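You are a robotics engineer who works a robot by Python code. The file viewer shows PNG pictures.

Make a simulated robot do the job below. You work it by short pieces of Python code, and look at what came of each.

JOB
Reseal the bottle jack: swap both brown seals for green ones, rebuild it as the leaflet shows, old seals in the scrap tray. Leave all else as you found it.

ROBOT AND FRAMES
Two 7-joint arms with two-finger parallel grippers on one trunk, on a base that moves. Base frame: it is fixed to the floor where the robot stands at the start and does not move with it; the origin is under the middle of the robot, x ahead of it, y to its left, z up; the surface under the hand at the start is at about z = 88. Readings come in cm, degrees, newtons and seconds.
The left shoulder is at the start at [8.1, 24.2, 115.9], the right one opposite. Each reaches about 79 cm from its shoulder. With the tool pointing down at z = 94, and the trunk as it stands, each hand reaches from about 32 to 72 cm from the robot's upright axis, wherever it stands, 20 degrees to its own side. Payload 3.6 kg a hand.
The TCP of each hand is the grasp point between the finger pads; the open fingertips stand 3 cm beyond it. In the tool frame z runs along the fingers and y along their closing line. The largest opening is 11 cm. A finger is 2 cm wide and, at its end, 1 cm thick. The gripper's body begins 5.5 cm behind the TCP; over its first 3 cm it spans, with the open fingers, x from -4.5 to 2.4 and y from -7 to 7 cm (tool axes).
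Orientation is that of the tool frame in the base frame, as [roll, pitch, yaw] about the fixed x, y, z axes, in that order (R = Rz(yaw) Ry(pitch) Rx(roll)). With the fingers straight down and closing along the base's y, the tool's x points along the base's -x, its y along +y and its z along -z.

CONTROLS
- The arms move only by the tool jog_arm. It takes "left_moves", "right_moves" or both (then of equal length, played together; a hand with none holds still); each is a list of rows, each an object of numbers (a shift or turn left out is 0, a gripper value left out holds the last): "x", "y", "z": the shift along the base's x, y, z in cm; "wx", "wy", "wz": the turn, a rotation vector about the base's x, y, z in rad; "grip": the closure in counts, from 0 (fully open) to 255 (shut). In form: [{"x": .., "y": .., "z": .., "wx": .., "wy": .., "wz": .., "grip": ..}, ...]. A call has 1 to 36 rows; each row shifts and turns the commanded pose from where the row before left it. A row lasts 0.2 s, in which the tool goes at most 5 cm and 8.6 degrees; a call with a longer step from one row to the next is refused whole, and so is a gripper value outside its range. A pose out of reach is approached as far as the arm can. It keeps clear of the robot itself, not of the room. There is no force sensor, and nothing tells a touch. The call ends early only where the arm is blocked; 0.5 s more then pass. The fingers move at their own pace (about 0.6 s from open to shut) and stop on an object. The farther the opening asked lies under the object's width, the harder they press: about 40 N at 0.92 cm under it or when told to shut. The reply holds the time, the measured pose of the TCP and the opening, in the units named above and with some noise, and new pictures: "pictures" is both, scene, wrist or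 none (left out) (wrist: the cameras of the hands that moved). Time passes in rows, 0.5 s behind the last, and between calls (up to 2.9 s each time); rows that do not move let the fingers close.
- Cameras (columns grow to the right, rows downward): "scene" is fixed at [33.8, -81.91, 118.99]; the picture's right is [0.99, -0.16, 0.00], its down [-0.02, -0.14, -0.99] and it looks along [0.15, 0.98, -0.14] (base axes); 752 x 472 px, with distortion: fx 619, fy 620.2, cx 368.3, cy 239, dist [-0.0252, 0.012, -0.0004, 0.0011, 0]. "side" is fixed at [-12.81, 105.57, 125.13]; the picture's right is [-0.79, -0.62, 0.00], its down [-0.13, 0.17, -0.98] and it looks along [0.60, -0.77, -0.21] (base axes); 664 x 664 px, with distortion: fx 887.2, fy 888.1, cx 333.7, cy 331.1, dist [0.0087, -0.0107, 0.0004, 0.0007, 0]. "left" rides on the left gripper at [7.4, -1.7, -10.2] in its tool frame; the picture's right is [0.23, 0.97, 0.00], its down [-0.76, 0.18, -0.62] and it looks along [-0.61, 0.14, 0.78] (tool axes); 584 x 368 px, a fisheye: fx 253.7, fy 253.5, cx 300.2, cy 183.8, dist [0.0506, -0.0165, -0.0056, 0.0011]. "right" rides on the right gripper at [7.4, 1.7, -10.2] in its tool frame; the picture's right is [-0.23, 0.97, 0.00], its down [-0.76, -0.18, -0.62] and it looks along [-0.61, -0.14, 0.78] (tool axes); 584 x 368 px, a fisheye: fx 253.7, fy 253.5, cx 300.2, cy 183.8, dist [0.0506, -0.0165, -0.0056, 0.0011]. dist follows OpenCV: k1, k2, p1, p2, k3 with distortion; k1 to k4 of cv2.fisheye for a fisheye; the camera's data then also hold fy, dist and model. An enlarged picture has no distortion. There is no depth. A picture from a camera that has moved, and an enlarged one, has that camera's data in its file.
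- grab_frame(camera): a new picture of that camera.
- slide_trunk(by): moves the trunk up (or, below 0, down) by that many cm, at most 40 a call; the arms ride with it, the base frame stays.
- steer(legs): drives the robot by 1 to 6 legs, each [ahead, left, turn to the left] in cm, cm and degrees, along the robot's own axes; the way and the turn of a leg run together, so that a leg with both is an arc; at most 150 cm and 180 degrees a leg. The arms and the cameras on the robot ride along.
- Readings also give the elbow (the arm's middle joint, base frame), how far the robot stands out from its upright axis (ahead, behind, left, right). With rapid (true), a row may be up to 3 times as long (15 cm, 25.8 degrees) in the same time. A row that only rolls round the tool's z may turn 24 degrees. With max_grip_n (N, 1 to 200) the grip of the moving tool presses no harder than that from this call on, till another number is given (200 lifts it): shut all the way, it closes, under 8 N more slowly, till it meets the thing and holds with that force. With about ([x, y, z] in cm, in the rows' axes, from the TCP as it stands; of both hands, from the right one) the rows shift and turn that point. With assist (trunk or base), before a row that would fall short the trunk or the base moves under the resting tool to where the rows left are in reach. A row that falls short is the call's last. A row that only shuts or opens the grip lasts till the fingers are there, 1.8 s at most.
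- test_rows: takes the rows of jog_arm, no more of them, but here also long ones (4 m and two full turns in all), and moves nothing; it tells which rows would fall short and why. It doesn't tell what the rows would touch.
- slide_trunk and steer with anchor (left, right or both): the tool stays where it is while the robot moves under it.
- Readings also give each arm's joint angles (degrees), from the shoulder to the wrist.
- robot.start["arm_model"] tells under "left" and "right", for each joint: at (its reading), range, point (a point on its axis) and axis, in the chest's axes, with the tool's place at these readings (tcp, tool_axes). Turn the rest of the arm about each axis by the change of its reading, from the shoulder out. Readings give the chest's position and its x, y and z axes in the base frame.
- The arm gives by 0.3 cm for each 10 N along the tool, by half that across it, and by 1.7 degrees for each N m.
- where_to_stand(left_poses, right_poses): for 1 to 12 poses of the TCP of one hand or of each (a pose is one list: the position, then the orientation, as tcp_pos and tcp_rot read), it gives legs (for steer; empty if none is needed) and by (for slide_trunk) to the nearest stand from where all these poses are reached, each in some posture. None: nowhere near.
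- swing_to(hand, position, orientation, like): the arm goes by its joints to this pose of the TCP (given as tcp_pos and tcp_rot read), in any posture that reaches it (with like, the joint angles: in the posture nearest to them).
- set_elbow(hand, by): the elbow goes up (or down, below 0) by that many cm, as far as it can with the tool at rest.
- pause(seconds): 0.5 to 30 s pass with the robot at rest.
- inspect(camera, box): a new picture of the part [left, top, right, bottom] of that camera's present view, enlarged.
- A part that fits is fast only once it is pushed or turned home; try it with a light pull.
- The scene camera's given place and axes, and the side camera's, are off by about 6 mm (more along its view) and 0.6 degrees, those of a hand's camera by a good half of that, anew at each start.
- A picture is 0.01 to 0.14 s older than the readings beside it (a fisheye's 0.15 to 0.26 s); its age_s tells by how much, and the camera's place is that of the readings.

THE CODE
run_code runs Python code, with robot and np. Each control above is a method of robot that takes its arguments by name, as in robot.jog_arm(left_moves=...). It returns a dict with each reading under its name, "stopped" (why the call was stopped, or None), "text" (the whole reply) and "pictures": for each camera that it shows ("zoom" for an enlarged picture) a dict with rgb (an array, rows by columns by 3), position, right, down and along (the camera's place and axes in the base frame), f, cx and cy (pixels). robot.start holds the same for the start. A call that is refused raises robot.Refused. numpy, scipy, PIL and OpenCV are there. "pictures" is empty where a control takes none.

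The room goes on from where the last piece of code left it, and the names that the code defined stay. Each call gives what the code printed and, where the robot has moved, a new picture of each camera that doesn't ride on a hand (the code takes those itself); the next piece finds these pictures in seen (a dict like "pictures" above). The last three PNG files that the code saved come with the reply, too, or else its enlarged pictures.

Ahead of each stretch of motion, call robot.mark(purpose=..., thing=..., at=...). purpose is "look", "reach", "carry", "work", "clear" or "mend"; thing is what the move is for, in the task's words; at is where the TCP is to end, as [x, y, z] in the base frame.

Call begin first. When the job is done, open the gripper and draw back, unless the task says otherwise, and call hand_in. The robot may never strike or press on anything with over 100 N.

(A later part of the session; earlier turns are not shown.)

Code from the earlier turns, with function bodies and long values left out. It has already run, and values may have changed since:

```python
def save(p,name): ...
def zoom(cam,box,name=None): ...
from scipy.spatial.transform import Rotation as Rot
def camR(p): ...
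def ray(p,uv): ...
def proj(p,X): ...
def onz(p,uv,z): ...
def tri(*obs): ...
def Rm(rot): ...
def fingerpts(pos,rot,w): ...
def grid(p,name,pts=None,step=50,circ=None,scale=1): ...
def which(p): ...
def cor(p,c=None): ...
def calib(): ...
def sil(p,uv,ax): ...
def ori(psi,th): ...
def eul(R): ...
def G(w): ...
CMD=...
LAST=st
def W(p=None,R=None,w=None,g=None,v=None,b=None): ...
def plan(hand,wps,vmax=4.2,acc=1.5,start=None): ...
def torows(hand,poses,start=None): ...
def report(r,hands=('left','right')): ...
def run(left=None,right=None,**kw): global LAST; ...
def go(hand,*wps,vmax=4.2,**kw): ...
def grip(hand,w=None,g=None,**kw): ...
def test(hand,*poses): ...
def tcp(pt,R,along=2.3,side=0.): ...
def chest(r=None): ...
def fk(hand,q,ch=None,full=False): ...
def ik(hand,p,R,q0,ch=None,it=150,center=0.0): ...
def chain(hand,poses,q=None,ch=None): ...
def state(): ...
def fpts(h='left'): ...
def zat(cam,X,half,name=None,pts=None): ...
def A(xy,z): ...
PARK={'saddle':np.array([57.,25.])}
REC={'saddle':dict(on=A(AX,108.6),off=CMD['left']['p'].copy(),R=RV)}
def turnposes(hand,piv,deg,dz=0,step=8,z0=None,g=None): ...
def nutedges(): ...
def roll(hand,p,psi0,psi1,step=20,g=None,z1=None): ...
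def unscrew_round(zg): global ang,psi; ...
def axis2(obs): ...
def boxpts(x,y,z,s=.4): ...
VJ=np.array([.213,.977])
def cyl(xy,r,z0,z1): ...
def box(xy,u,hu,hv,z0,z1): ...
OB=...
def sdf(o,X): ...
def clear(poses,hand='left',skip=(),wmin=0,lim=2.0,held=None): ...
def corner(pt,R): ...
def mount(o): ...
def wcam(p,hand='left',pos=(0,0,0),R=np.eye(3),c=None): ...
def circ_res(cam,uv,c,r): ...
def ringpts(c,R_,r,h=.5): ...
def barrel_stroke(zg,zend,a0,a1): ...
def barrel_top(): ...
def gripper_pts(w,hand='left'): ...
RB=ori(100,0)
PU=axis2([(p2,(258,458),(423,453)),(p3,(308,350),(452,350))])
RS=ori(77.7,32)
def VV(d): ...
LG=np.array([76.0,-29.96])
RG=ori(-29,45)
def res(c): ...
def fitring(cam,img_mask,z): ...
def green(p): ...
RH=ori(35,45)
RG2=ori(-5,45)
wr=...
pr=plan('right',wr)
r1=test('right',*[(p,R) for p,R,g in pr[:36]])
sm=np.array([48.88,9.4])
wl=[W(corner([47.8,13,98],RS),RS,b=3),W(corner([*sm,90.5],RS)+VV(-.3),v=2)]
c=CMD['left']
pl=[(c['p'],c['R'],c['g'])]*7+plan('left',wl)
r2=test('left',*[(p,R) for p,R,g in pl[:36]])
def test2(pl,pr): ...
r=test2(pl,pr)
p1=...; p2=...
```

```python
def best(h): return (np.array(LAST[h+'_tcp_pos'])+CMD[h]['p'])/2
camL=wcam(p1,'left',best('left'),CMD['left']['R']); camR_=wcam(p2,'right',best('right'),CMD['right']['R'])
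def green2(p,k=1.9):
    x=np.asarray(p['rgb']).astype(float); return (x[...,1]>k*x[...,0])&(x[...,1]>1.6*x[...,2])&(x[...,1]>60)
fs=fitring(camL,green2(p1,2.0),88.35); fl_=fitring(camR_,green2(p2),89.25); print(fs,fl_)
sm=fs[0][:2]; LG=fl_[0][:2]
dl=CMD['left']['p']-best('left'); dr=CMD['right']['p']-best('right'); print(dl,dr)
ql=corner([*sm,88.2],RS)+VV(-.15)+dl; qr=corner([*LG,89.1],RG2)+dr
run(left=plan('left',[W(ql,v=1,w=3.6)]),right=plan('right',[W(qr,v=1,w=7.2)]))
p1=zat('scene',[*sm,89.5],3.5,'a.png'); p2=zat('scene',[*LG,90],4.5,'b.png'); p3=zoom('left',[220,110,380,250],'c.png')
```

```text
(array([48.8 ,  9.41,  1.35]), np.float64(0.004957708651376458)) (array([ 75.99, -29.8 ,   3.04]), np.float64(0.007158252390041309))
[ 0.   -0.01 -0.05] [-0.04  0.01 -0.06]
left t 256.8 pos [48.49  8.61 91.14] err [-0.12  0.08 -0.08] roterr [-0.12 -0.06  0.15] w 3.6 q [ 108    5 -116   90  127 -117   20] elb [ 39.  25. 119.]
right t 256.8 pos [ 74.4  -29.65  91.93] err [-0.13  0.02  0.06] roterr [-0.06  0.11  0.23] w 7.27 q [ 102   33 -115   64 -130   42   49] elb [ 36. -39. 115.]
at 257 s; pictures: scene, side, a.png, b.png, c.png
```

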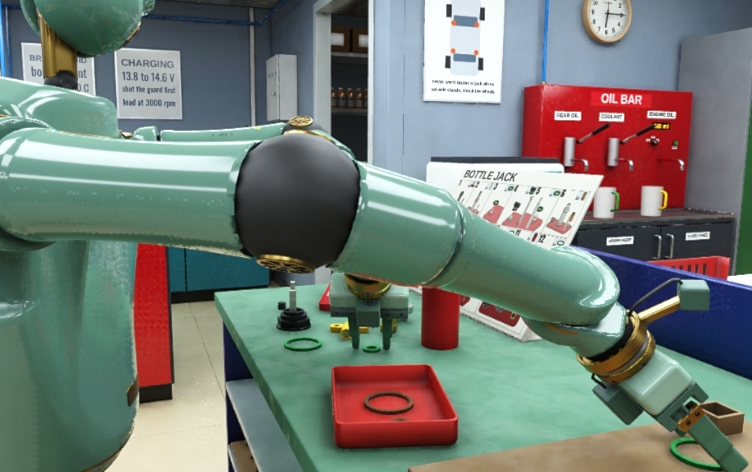

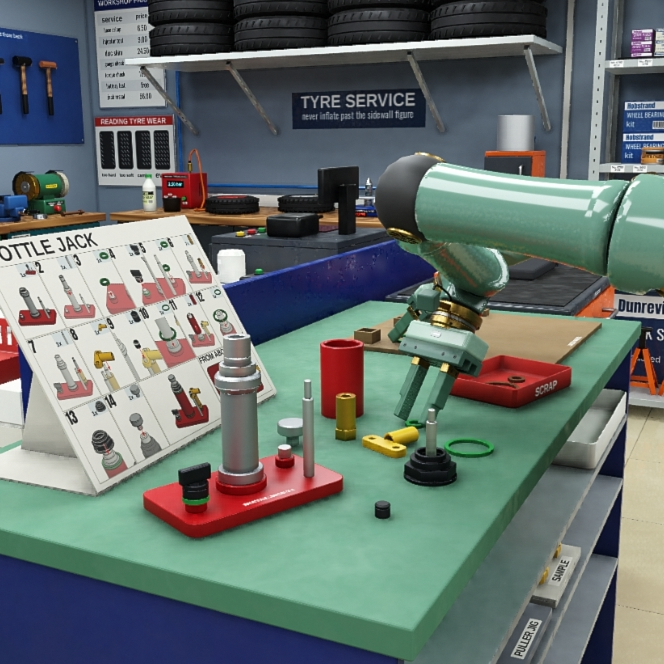

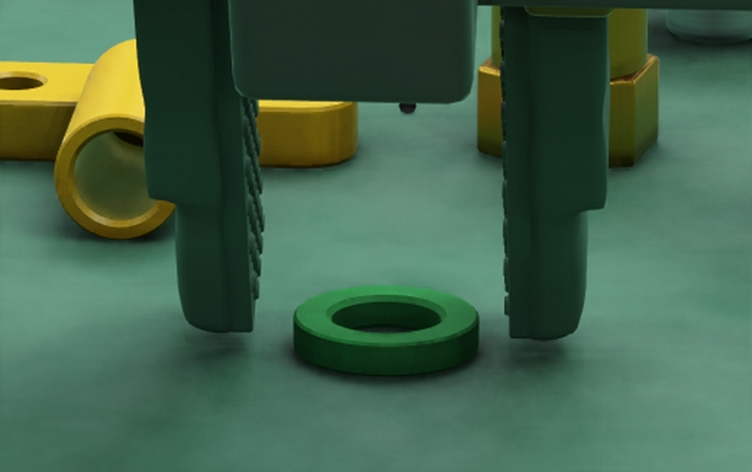

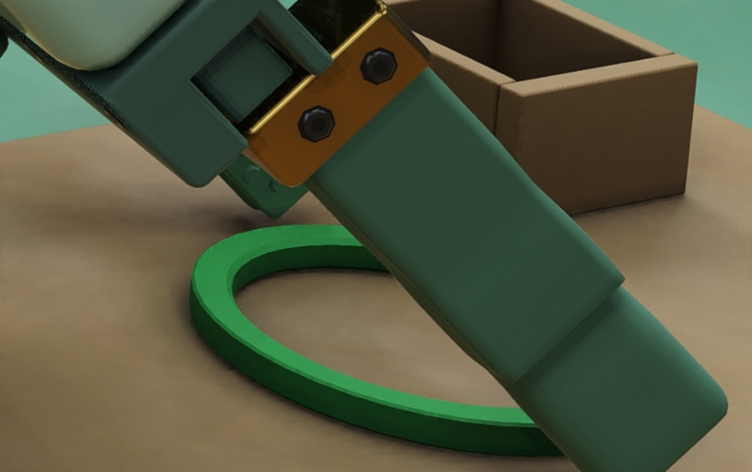

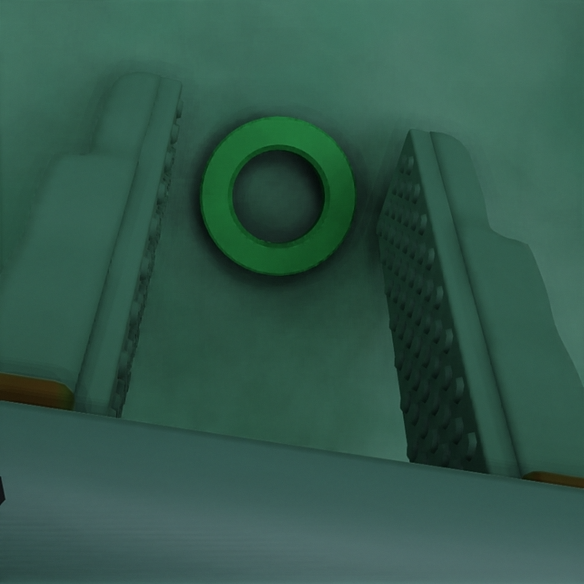

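```python
ql=CMD['left']['p']+[0.04,0,-.2]; qr=CMD['right']['p']+[0,0,-.14]
run(left=[(ql,RS,G(3.2)),(ql,RS,G(3.2)),(ql,RS,255)],right=[(qr,RG2,G(6.7)),(qr,RG2,G(6.7)),(qr,RG2,255)],max_grip_n=40)
robot.mark(purpose='carry',thing='small green seal (left) and large green seal (right)',at=list(REC['smallseal']['on']))
run(left=plan('left',[W(ql+[0,0,2.5],v=1.5)]),right=plan('right',[W(qr+[0,0,2.5],v=1.5)]))
p1=zat('scene',[*sm,91],3.5,'a.png'); p2=zoom('right',[190,60,410,260],'b.png'); p3=zoom('left',[220,110,380,250],'c.png')
```

```text
left t 257.9 pos [48.54  8.52 91.26] err [-0.11 -0.01  0.24] roterr [-0.1   0.02  0.2 ] w 2.54 q [ 108    5 -116   90  127 -117   20] elb [ 39.  24. 119.]
right t 257.9 pos [ 74.54 -29.53  91.88] err [0.01 0.14 0.15] roterr [-0.13  0.11  0.16] w 5.87 q [ 101   33 -115   64 -129   42   48] elb [ 36. -39. 115.]
left t 259.0 pos [48.61  8.72 93.52] err [-0.04  0.19 -0.  ] roterr [0.02 0.08 0.35] w 2.54 q [ 111    6 -115   91  130 -119   20] elb [ 39.  25. 121.]
right t 259.0 pos [ 74.35 -29.76  94.29] err [-0.18 -0.09  0.06] roterr [-0.13  0.11  0.16] w 5.87 q [ 104   34 -115   65 -128   45   46] elb [ 36. -39. 117.]
at 259 s; pictures: scene, side, a.png, b.png, c.png
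```

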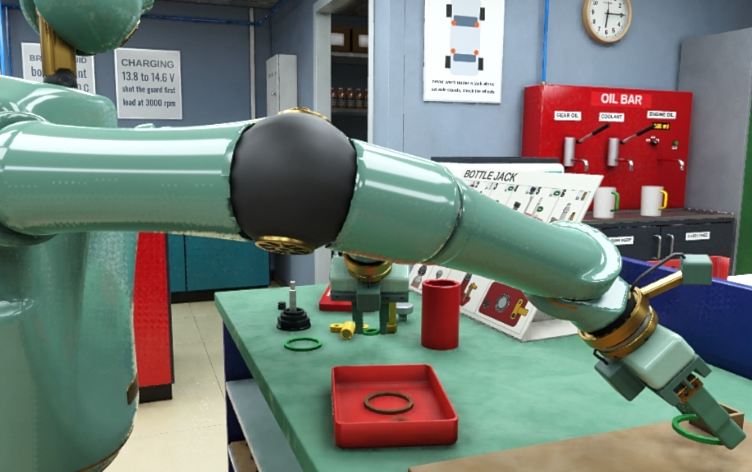

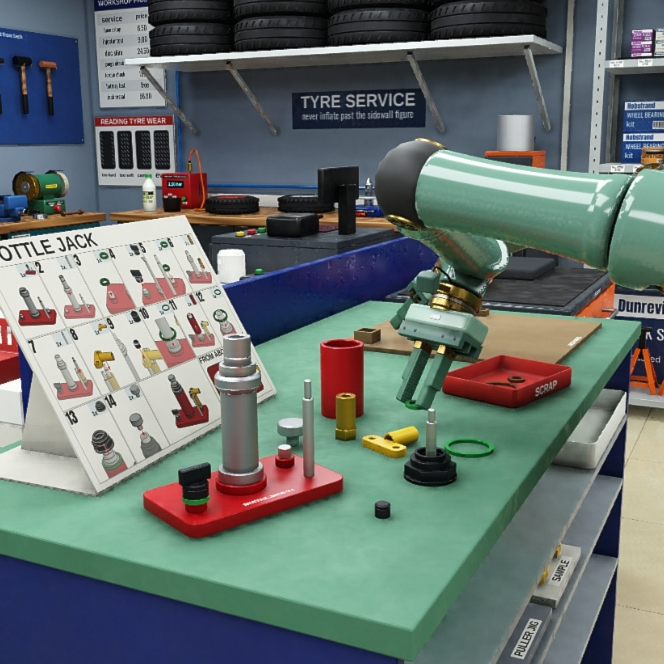

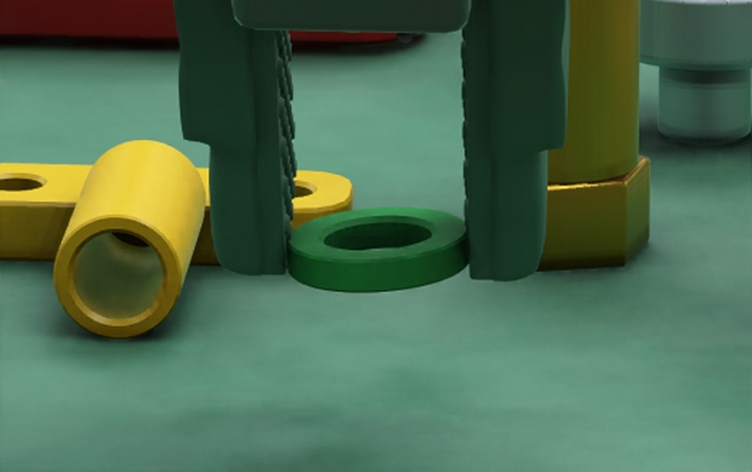

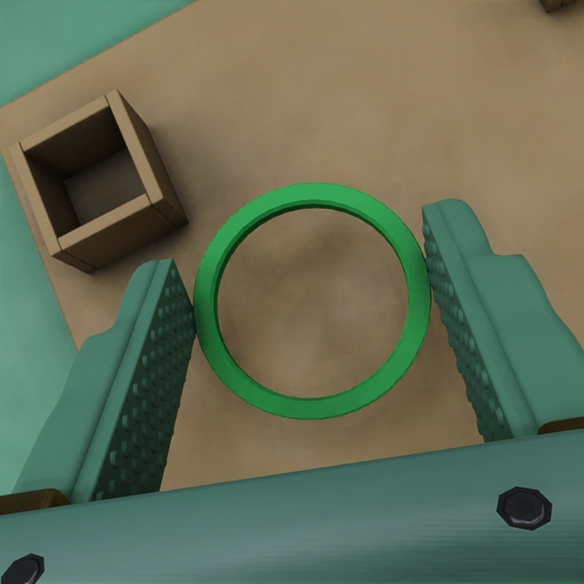

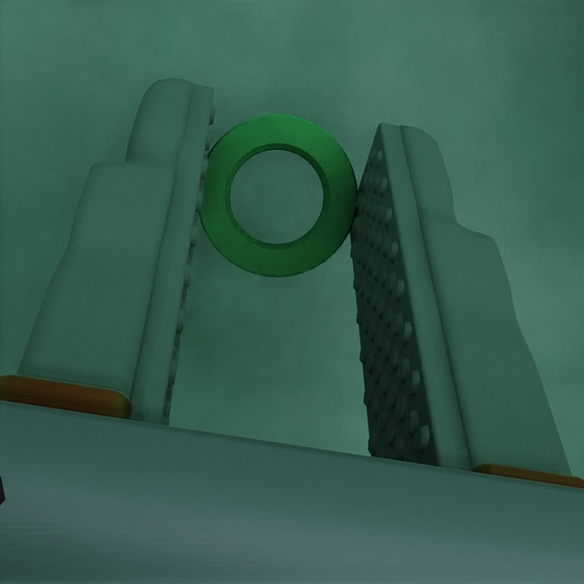

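```python
REFs=p3
PARK['large']=np.array([50.,2.5]); RH2=ori(28,45)
RS2=Rot.from_rotvec(np.radians(3.5)*np.array([*VJ,0])).as_matrix()@RS
wl=[W(corner([48.7,12,97.5],RS),RS,b=3),W(corner([49,27,97],RS2),RS2,b=3),W(corner([*PU,92.6],RS2)+VV(-.15),v=1.5)]
pl=plan('left',wl); clear(pl,wmin=2.6)
wr=[W(corner([72,-27,96.5],RG2),RG2,b=3),W(corner([52,-2,96],RH2),RH2,b=4),W(corner([*PARK['large'],89.3],RH2),v=2.5,b=.5),W(corner([*PARK['large'],88.1],RH2),v=.6)]
c=CMD['right']; pr=[(c['p'],c['R'],c['g'])]*2+plan('right',wr); clear(pr,'right',wmin=5.9)
r=test2(pl,pr)
if 'short' not in r['text']:
    robot.mark(purpose='carry',thing='small green seal (left) and large green seal (right)',at=list(pl[-1][0]))
    run(left=pl,right=pr)
    p1=zat('side',[*PARK['large'],89],5,'a.png'); p2=zat('side',[50.25,34.17,93],5.5,'b.png'); p3=zoom('left',[220,110,380,250],'c.png')
```

```text
clearance 14 rows [(0.91, ('finger', 'stub'), 13), (1.17, ('finger', 'post'), 13)]
clearance 19 rows [(0.1, ('finger', 'table'), 18), (1.94, ('body', 'tray'), 18)]
right hand would fall short: row 19 (row 19: joint 5 at its end (1 is at the shoulder); short by 0.6 cm and 0.0 degrees; the last pose is in reach with the trunk moved by 5.0 cm; with assist the robot looks for a place from which the rows are in reach)
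at 259 s; pictures: scene, side
```

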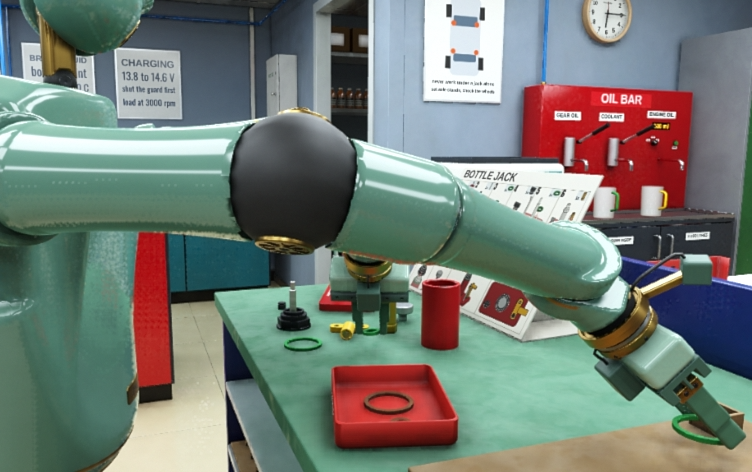

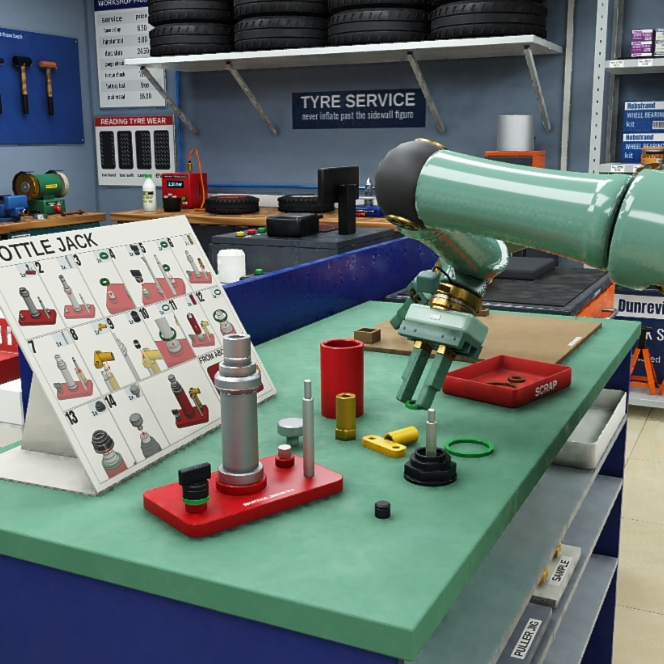

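```python
PARK['large']=np.array([50.5,4.]); RH2=ori(14,45)
wr=[W(corner([72,-27,96.5],RG2),RG2,b=3),W(corner([52.5,-1,96],RH2),RH2,b=4),W(corner([*PARK['large'],89.3],RH2),v=2.5,b=.5),W(corner([*PARK['large'],88.1],RH2),v=.6)]
c=CMD['right']; pr=[(c['p'],c['R'],c['g'])]*2+plan('right',wr); clear(pr,'right',wmin=5.9)
r=test2(pl,pr)
if 'short' not in r['text']:
    robot.mark(purpose='carry',thing='small green seal (left) and large green seal (right)',at=list(pl[-1][0]))
    run(left=pl,right=pr)
    p1=zat('side',[*PARK['large'],89],5,'a.png'); p2=zat('side',[50.25,34.17,93],5.5,'b.png'); p3=zoom('left',[220,110,380,250],'c.png')
```

```text
clearance 19 rows [(0.1, ('finger', 'table'), 18)]
every row is in reach
left t 263.3 pos [50.27 33.3  95.71] err [0.03 0.05 0.04] roterr [-0.12 -0.34  0.16] w 2.54 q [ 111   46 -112  106  117 -123   -2] elb [ 31.  45. 119.]
right t 263.3 pos [49.22  3.72 91.12] err [0.09 0.06 0.19] roterr [ 0.23 -0.05 -0.09] w 5.87 q [ 110    4 -121  111 -164   81   91] elb [ 39. -24. 120.]
at 263 s; pictures: scene, side, a.png, b.png, c.png
```

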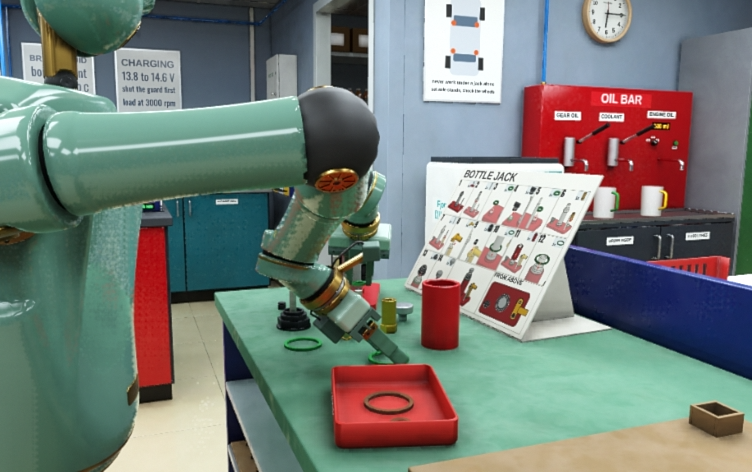

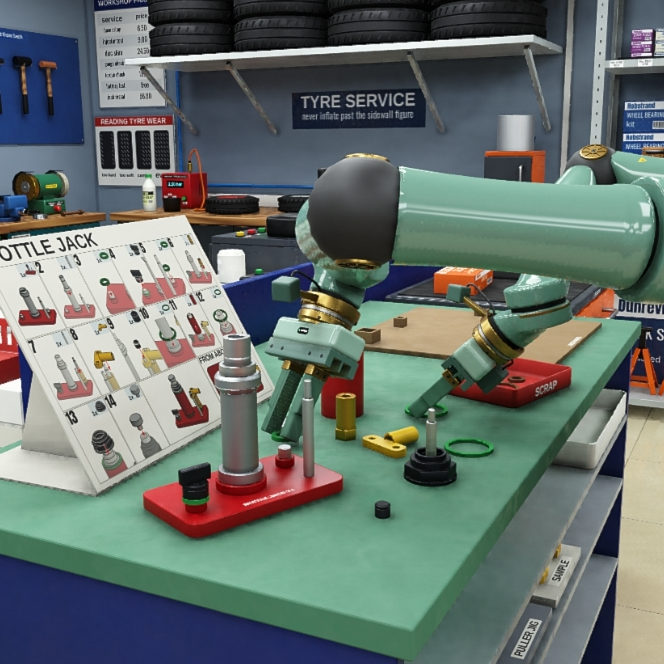

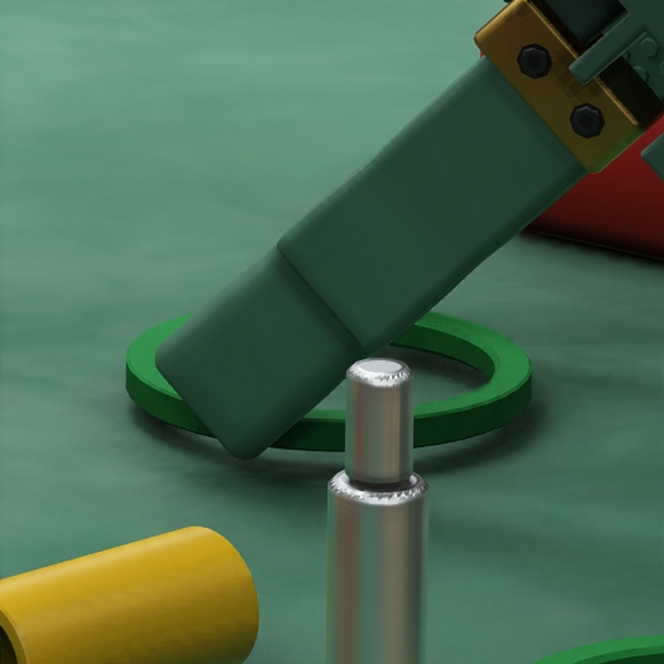

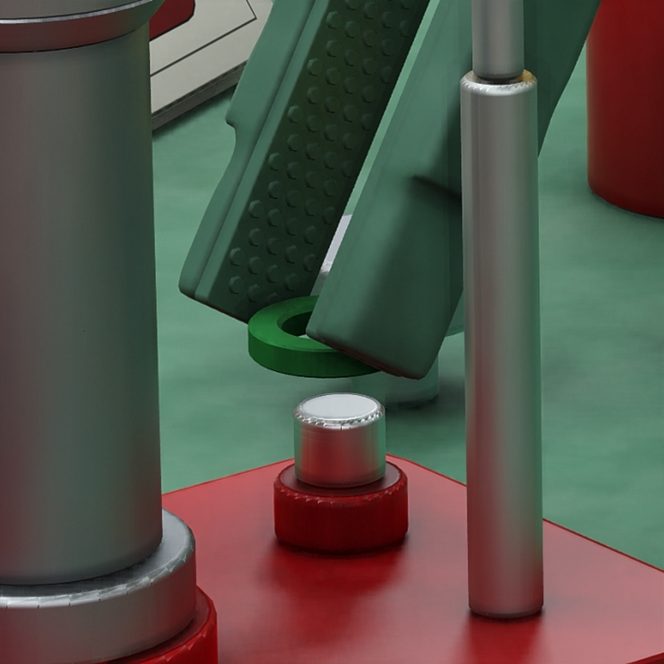

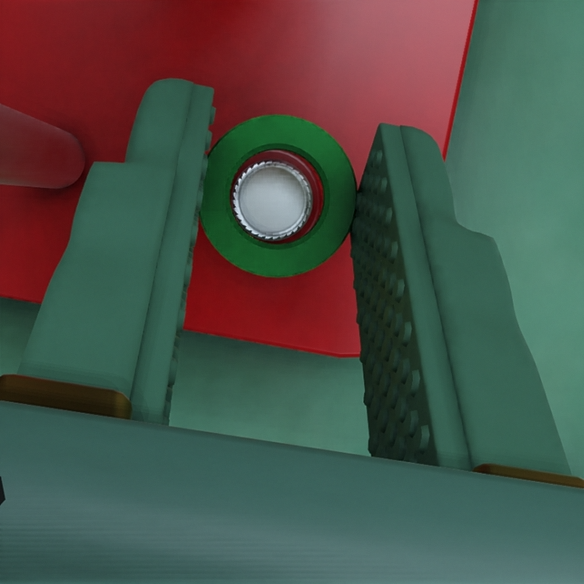

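```python
go('right',W(corner([*PARK['large'],87.96],RH2),v=.3))
robot.mark(purpose='clear',thing='large green seal',at=[26,-52,104])
grip('right',w=7.2)
RR=ori(-60,5)
wr=[W(corner([50,3.5,95],RH2),RH2,v=3,b=3),W([48,-22,104],ori(-15,25),b=8),W([26,-52,104],RR)]
pr=plan('right',wr); clear(pr,'right'); r=test('right',*[(p,R) for p,R,g in pr[:36]])
if 'short' not in r['text']:
    run(right=pr)
    p1=zat('scene',[50.25,34.17,93],4.5,'a.png'); p2=zat('side',[50.25,34.17,93],5.5,'b.png')
```

```text
right t 264.0 pos [49.16  3.62 90.88] err [ 0.03 -0.04  0.09] roterr [ 0.23 -0.05 -0.09] w 5.87 q [ 109    4 -121  111 -164   81   91] elb [ 39. -24. 119.]
right t 264.5 pos [49.14  3.72 91.01] err [0.01 0.06 0.22] roterr [ 0.23 -0.05 -0.09] w 7.26 q [ 110    4 -121  111 -164   81   91] elb [ 39. -24. 119.]
clearance 20 rows [(0.97, ('finger', 'table'), 0)]
every row is in reach
right t 269.0 pos [ 25.93 -52.08 104.21] err [-0.07 -0.08  0.21] roterr [ 0.22  0.01 -0.09] w 7.26 q [ 118  115  -86  126 -142  139   18] elb [ -2. -54. 113.]
at 269 s; pictures: scene, side, a.png, b.png
```

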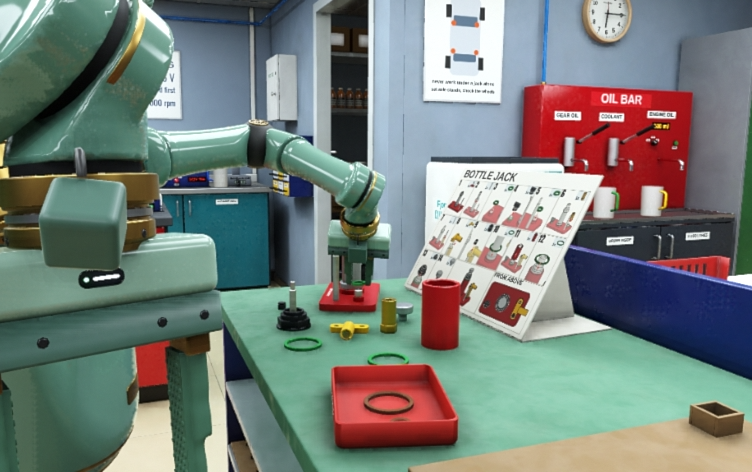

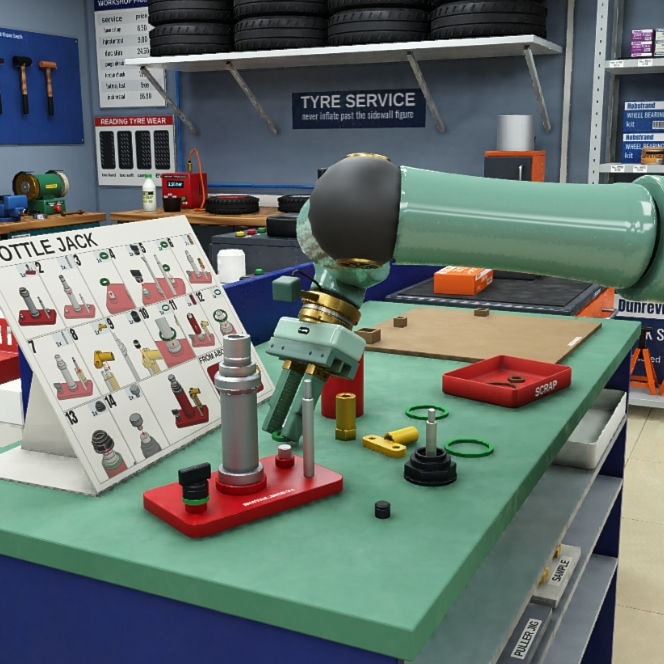

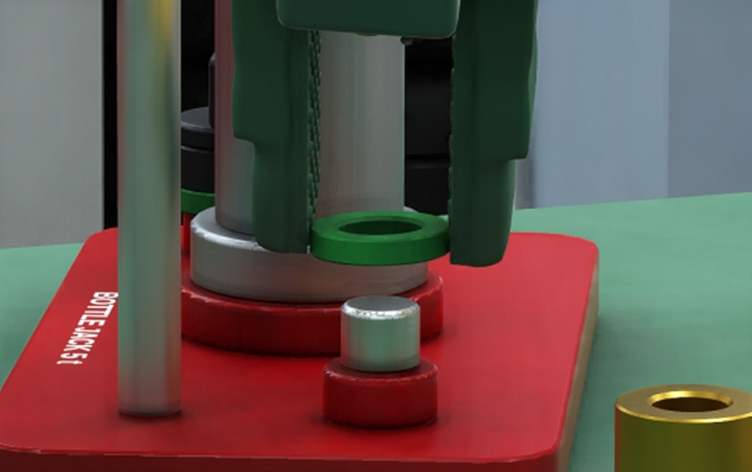

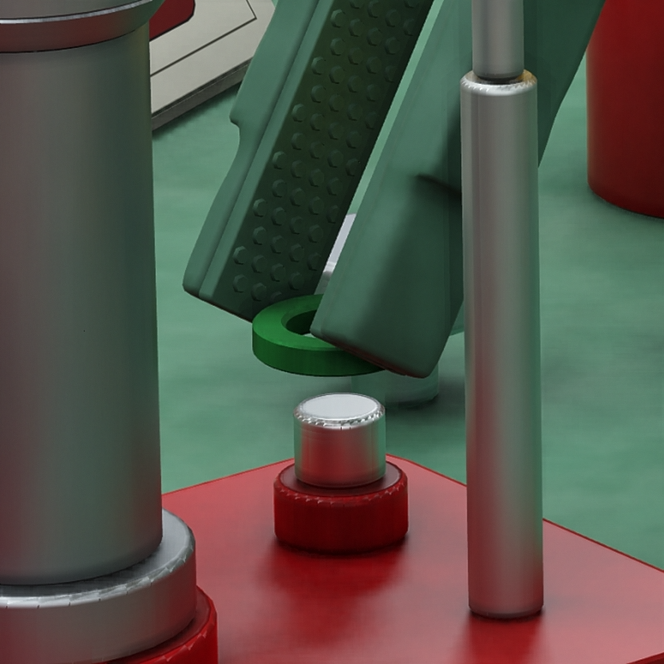

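```python
q=CMD['left']['p']+[0,-.04,0]
robot.mark(purpose='work',thing='small green seal',at=list(q+[0,0,-2.3]))
go('left',W(q+[0,0,-2.0],v=.6,b=.1),W(q+[0,0,-2.65],v=.25))
p1=zat('scene',[50.25,34.17,92],3.8,'a.png'); p2=zat('side',[50.25,34.17,93],5.5,'b.png'); p3=zoom('left',[220,110,380,250],'c.png')
```

```text
left t 270.5 pos [50.24 33.15 93.51] err [ 0.   -0.06  0.49] roterr [ 0.17 -0.41  0.16] w 2.54 q [ 108   46 -112  104  113 -121   -2] elb [ 32.  45. 118.]
at 271 s; pictures: scene, side, a.png, b.png, c.png
```

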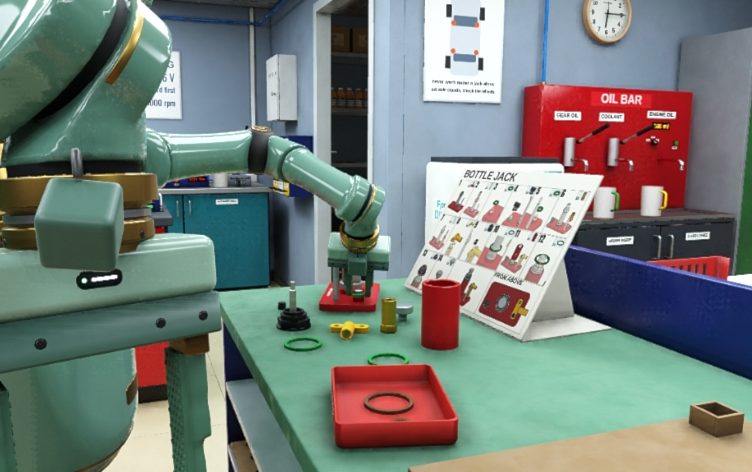

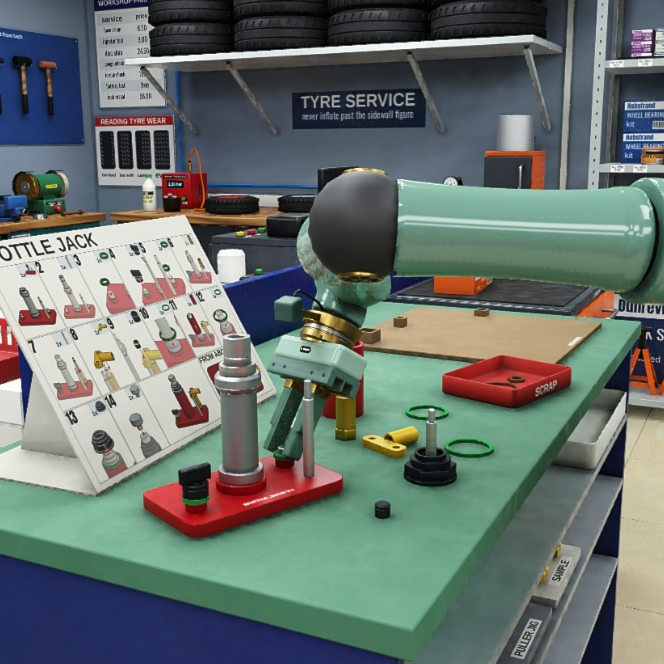

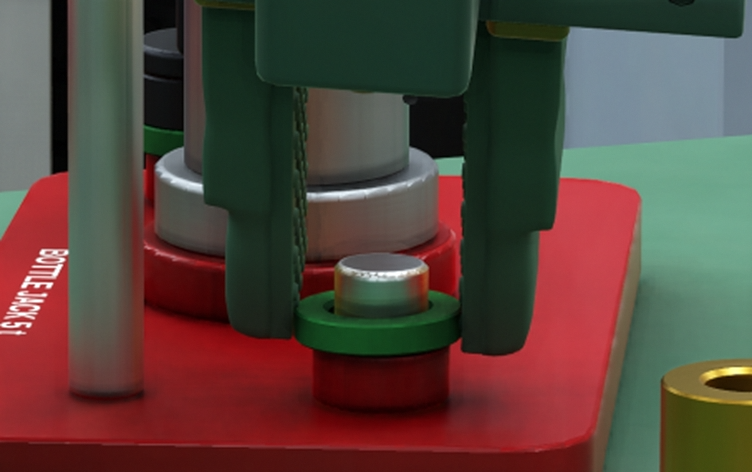

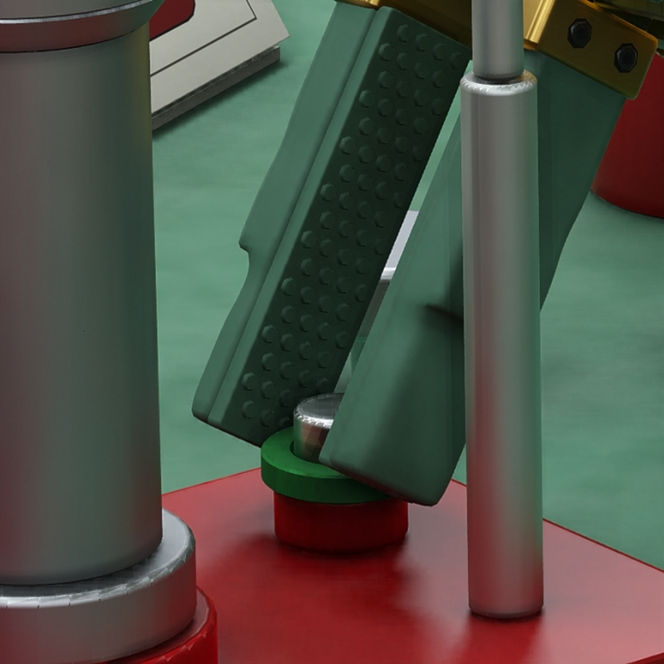

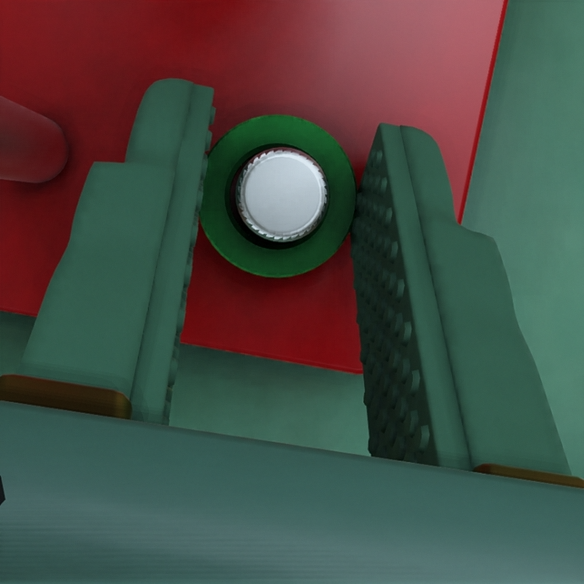

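```python
go('left',W(q+[0,0,-1.97],v=.3))
p1=zat('scene',[50.25,34.17,92],3.8,'a.png'); p2=zat('side',[50.25,34.17,93],5.5,'b.png')
```

```text
left t 271.4 pos [50.32 33.13 93.74] err [ 0.08 -0.08  0.04] roterr [-0.22 -0.32  0.26] w 2.54 q [ 108   46 -112  105  113 -121   -2] elb [ 32.  45. 118.]
at 271 s; pictures: scene, side, a.png, b.png
```

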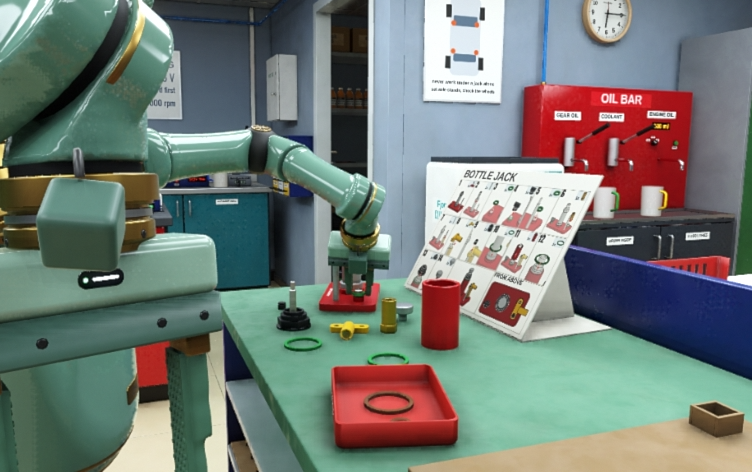

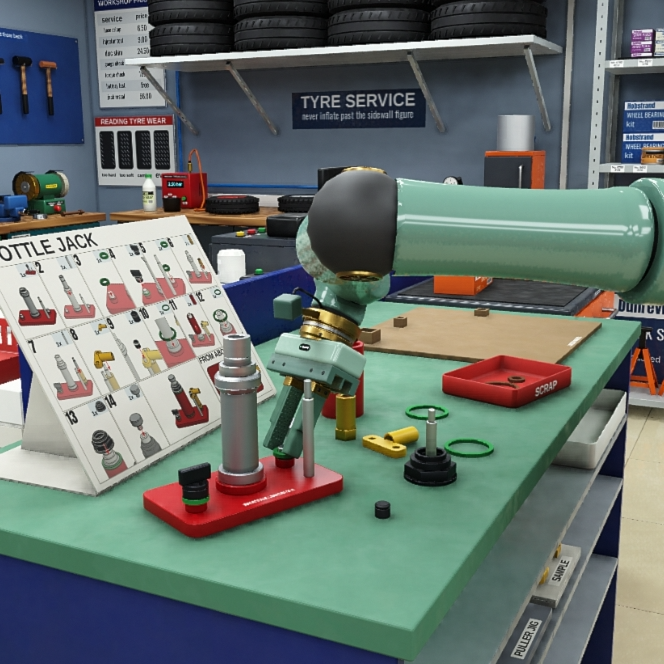

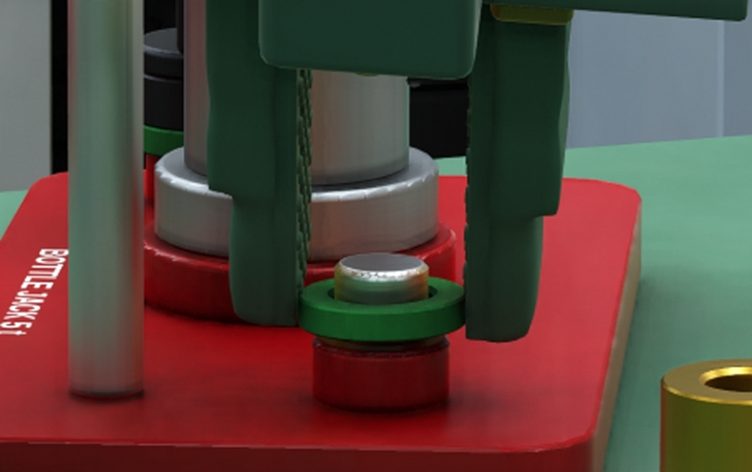

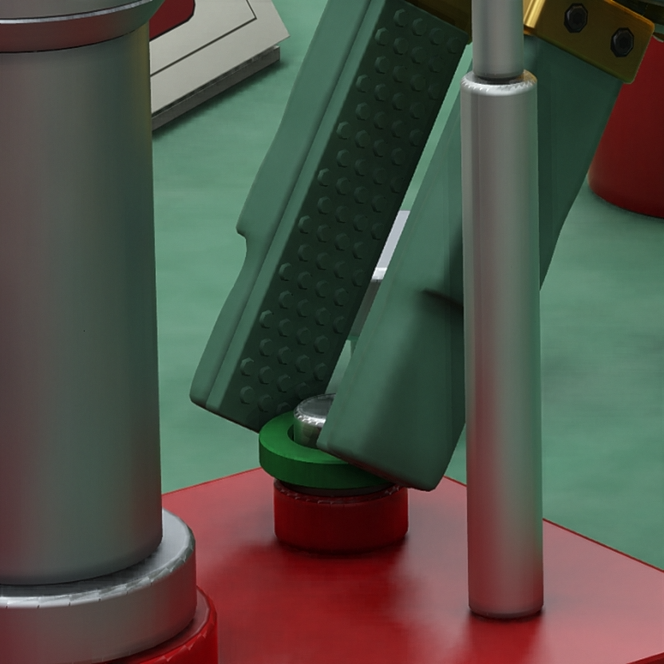

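```python
def ring_edge():
    p=zat('side',[50.25,34.17,93],5.5); x=np.asarray(p['rgb']).astype(float)[400:540,290:320].mean(1)
    d=x[:,1]-x[:,0]; i=np.where((d[:-1]>0)&(d[1:]<=0))[0]; i=i[-1]; return round(400+i+d[i]/(d[i]-d[i+1]),1),p
print(ring_edge()[0])
robot.mark(purpose='work',thing='small green seal',at=list(q+[0,0,-2.3]))
go('left',W(q+[0,0,-.7],v=1,b=0))
go('left',W(q+[0,0,-2.0],v=.6,b=.1),W(q+[0,0,-3.05],v=.35),W(q+[0,0,-3.06],v=.004))
e,p2=ring_edge(); print('pressed',e); save(p2,'a.png')
for z in (-2.2,-2.1,-2.0):
    go('left',W(q+[0,0,z],v=.4)); e1,p2=ring_edge(); print(z,e1)
    if e-e1>4: break
save(p2,'b.png'); save(REC['smallseal']['ref'],'c.png')
```

```text
487.1
left t 272.4 pos [50.12 33.29 94.94] err [-0.12  0.08 -0.03] roterr [-0.22 -0.32  0.26] w 2.54 q [ 110   46 -112  106  116 -123   -2] elb [ 31.  45. 119.]
left t 274.0 pos [50.23 33.23 93.41] err [-0.01  0.02  0.8 ] roterr [ 0.52 -0.24  0.12] w 2.54 q [ 108   46 -112  104  113 -122   -3] elb [ 32.  45. 118.]
pressed 501.9
left t 274.8 pos [50.24 33.25 93.43] err [ 0.    0.04 -0.04] roterr [ 0.14 -0.14  0.22] w 2.54 q [ 108   46 -112  105  113 -121   -2] elb [ 32.  45. 118.]
-2.2 501.9
left t 275.2 pos [50.24 33.19 93.54] err [ 0.   -0.02 -0.03] roterr [-0.2  -0.23  0.11] w 2.54 q [ 108   46 -112  105  113 -121   -3] elb [ 31.  45. 118.]
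-2.1 498.5
left t 275.5 pos [50.24 33.19 93.56] err [ 0.   -0.02 -0.11] roterr [-0.2  -0.23  0.11] w 2.54 q [ 108   46 -112  105  113 -121   -3] elb [ 31.  45. 118.]
-2.0 496.8
at 276 s; pictures: scene, side, a.png, b.png, c.png
```

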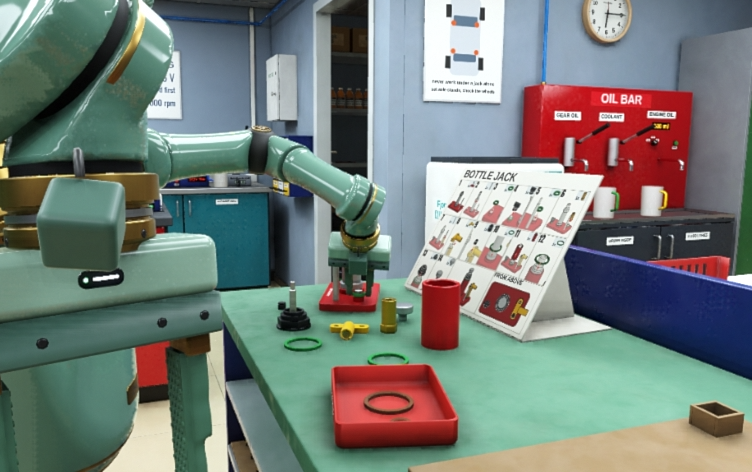

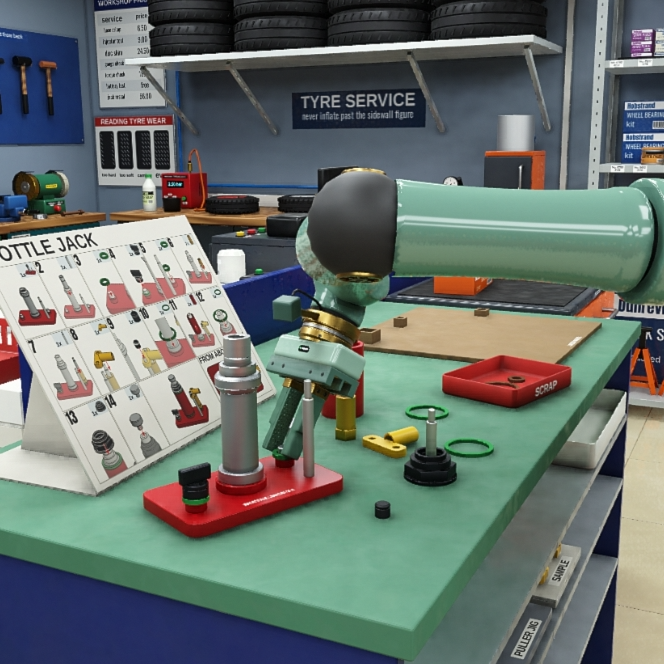

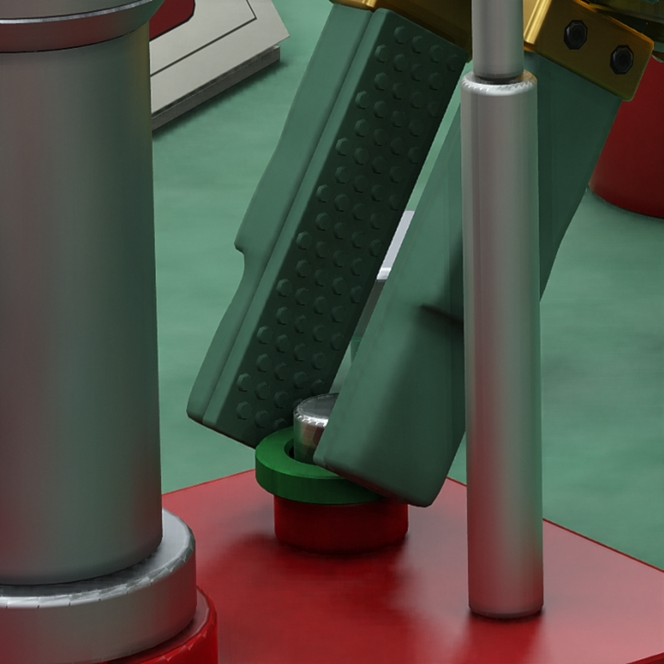

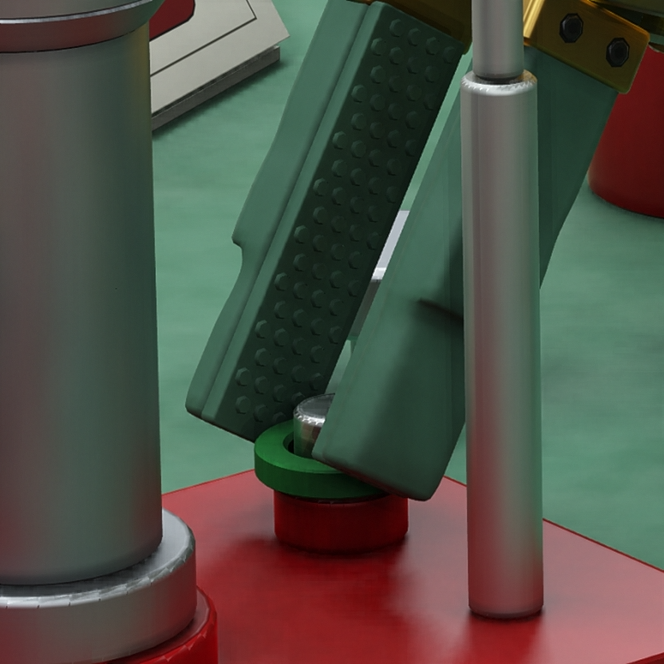

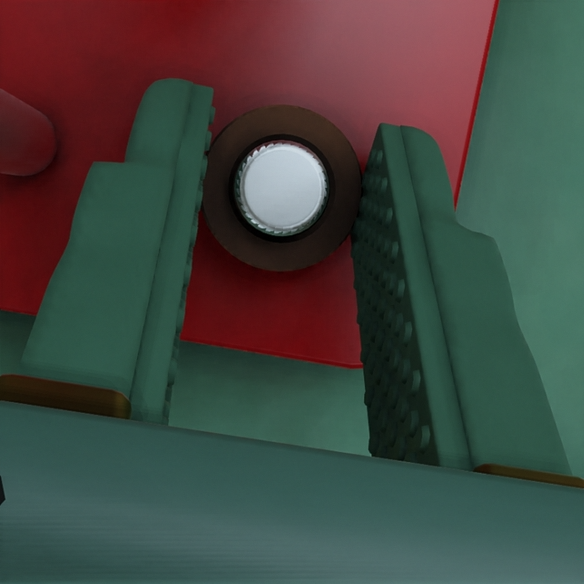

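```python
go('left',W(q+[-.03,-.04,-2.3],v=.3))
robot.mark(purpose='clear',thing='small green seal',at=list(q+[0,-3,3]))
grip('left',w=3.4)
p1=zat('scene',[*PARK['barrel'],91],4.5,'a.png'); p2=zat('side',[*PARK['barrel'],91],5,'b.png'); p3=zoom('left',[220,110,380,250],'c.png')
```

```text
left t 276.1 pos [50.15 33.13 93.45] err [-0.06 -0.04  0.08] roterr [-0.   -0.28  0.11] w 2.54 q [ 108   46 -112  105  113 -121   -2] elb [ 32.  45. 118.]
left t 277.0 pos [50.22 33.19 93.33] err [ 0.01  0.02 -0.04] roterr [-0.   -0.28  0.11] w 3.45 q [ 108   46 -112  105  113 -121   -2] elb [ 32.  45. 118.]
at 277 s; pictures: scene, side, a.png, b.png, c.png
```

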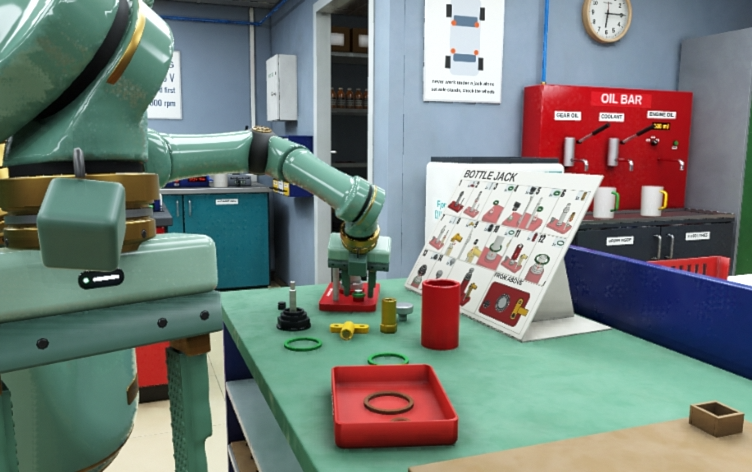

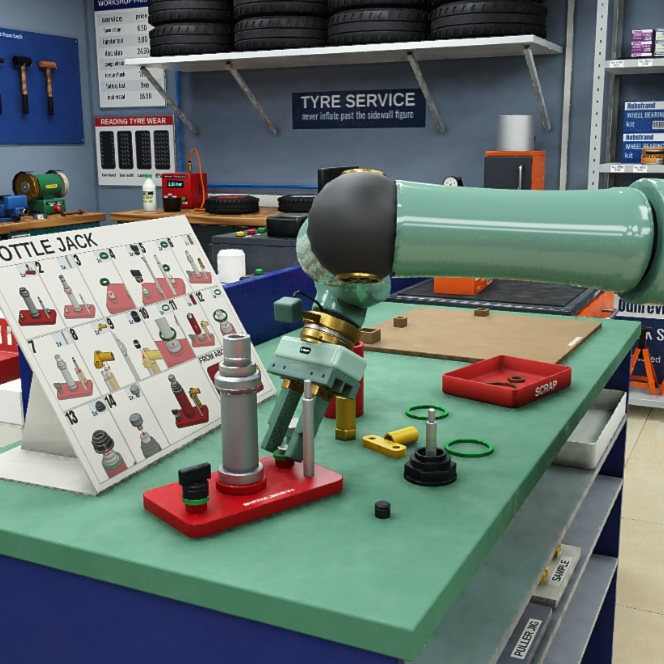

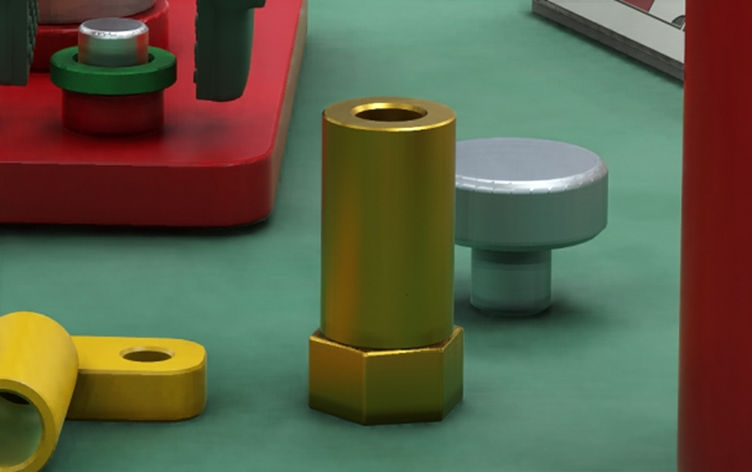

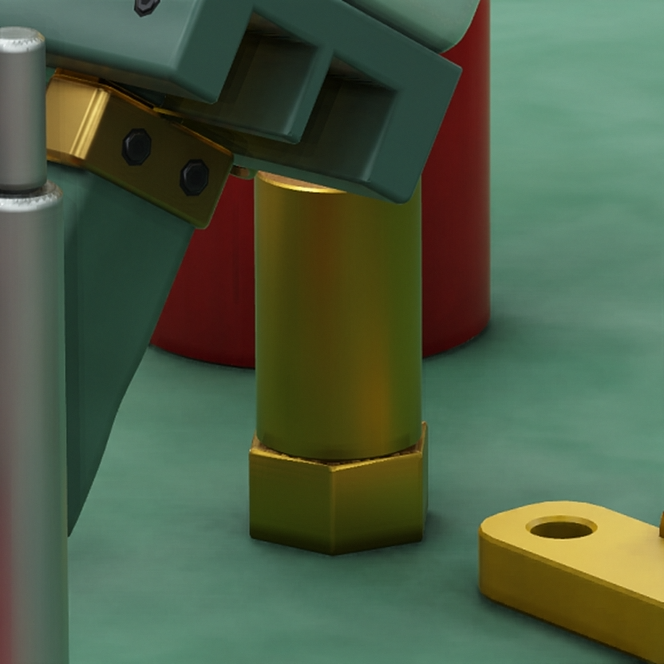

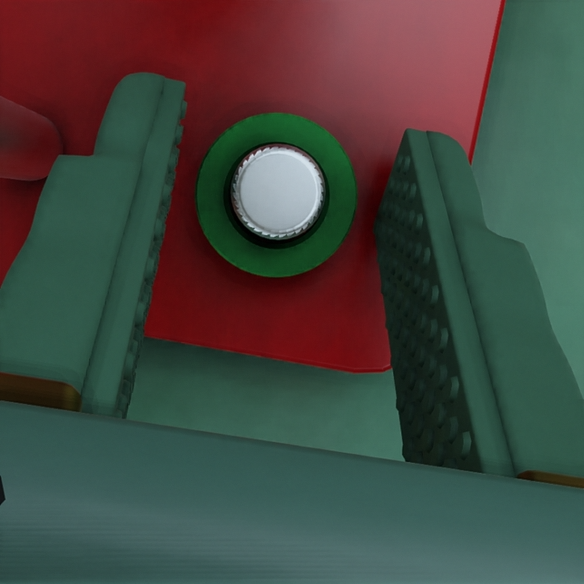

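```python
bx=axis2([(p1,(322,230),(455,230)),(p2,(256,330),(421,330))]); print(bx,sil(p1,(323,113),bx))
OB['stub']=[cyl(PU,1.36,88,91),cyl(PU,.75,88,91.8)]
qb=np.array([bx[0]-.03,bx[1],94.9])
wp=[W(CMD['left']['p']+np.array([0,0,2.8])+VV(-1.2),RS2,v=2,b=1.5),W([51.5,23,99.5],ori(95,8),w=3.8,b=3),W([qb[0],qb[1],99],RB,b=1.5),W(qb,v=1.5)]
ps=plan('left',wp); clear(ps); r=test('left',*[(p,R) for p,R,g in ps[:36]])
robot.mark(purpose='reach',thing='pump barrel',at=list(qb))
run(left=ps)
p1=zat('scene',[*PARK['barrel'],92],4.5,'a.png'); p2=zat('side',[*PARK['barrel'],92],5,'b.png'); p3=zoom('left',[220,110,380,250],'c.png')
```

```text
[53.32 18.83] (-1.25, 93.5)
clearance 12 rows [(0.34, ('finger', 'barrel'), 11), (0.42, ('finger', 'stub'), 0), (0.83, ('finger', 'post'), 0), (1.36, ('finger', 'base'), 0), (1.83, ('body', 'post'), 0), (1.9, ('finger', 'yoke'), 11)]
every row is in reach
left t 279.8 pos [53.24 18.81 94.84] err [-0.05 -0.02 -0.06] roterr [0.38 0.17 0.  ] w 3.88 q [ 104   37 -100   93  124 -100    6] elb [ 35.  41. 118.]
at 280 s; pictures: scene, side, a.png, b.png, c.png
```

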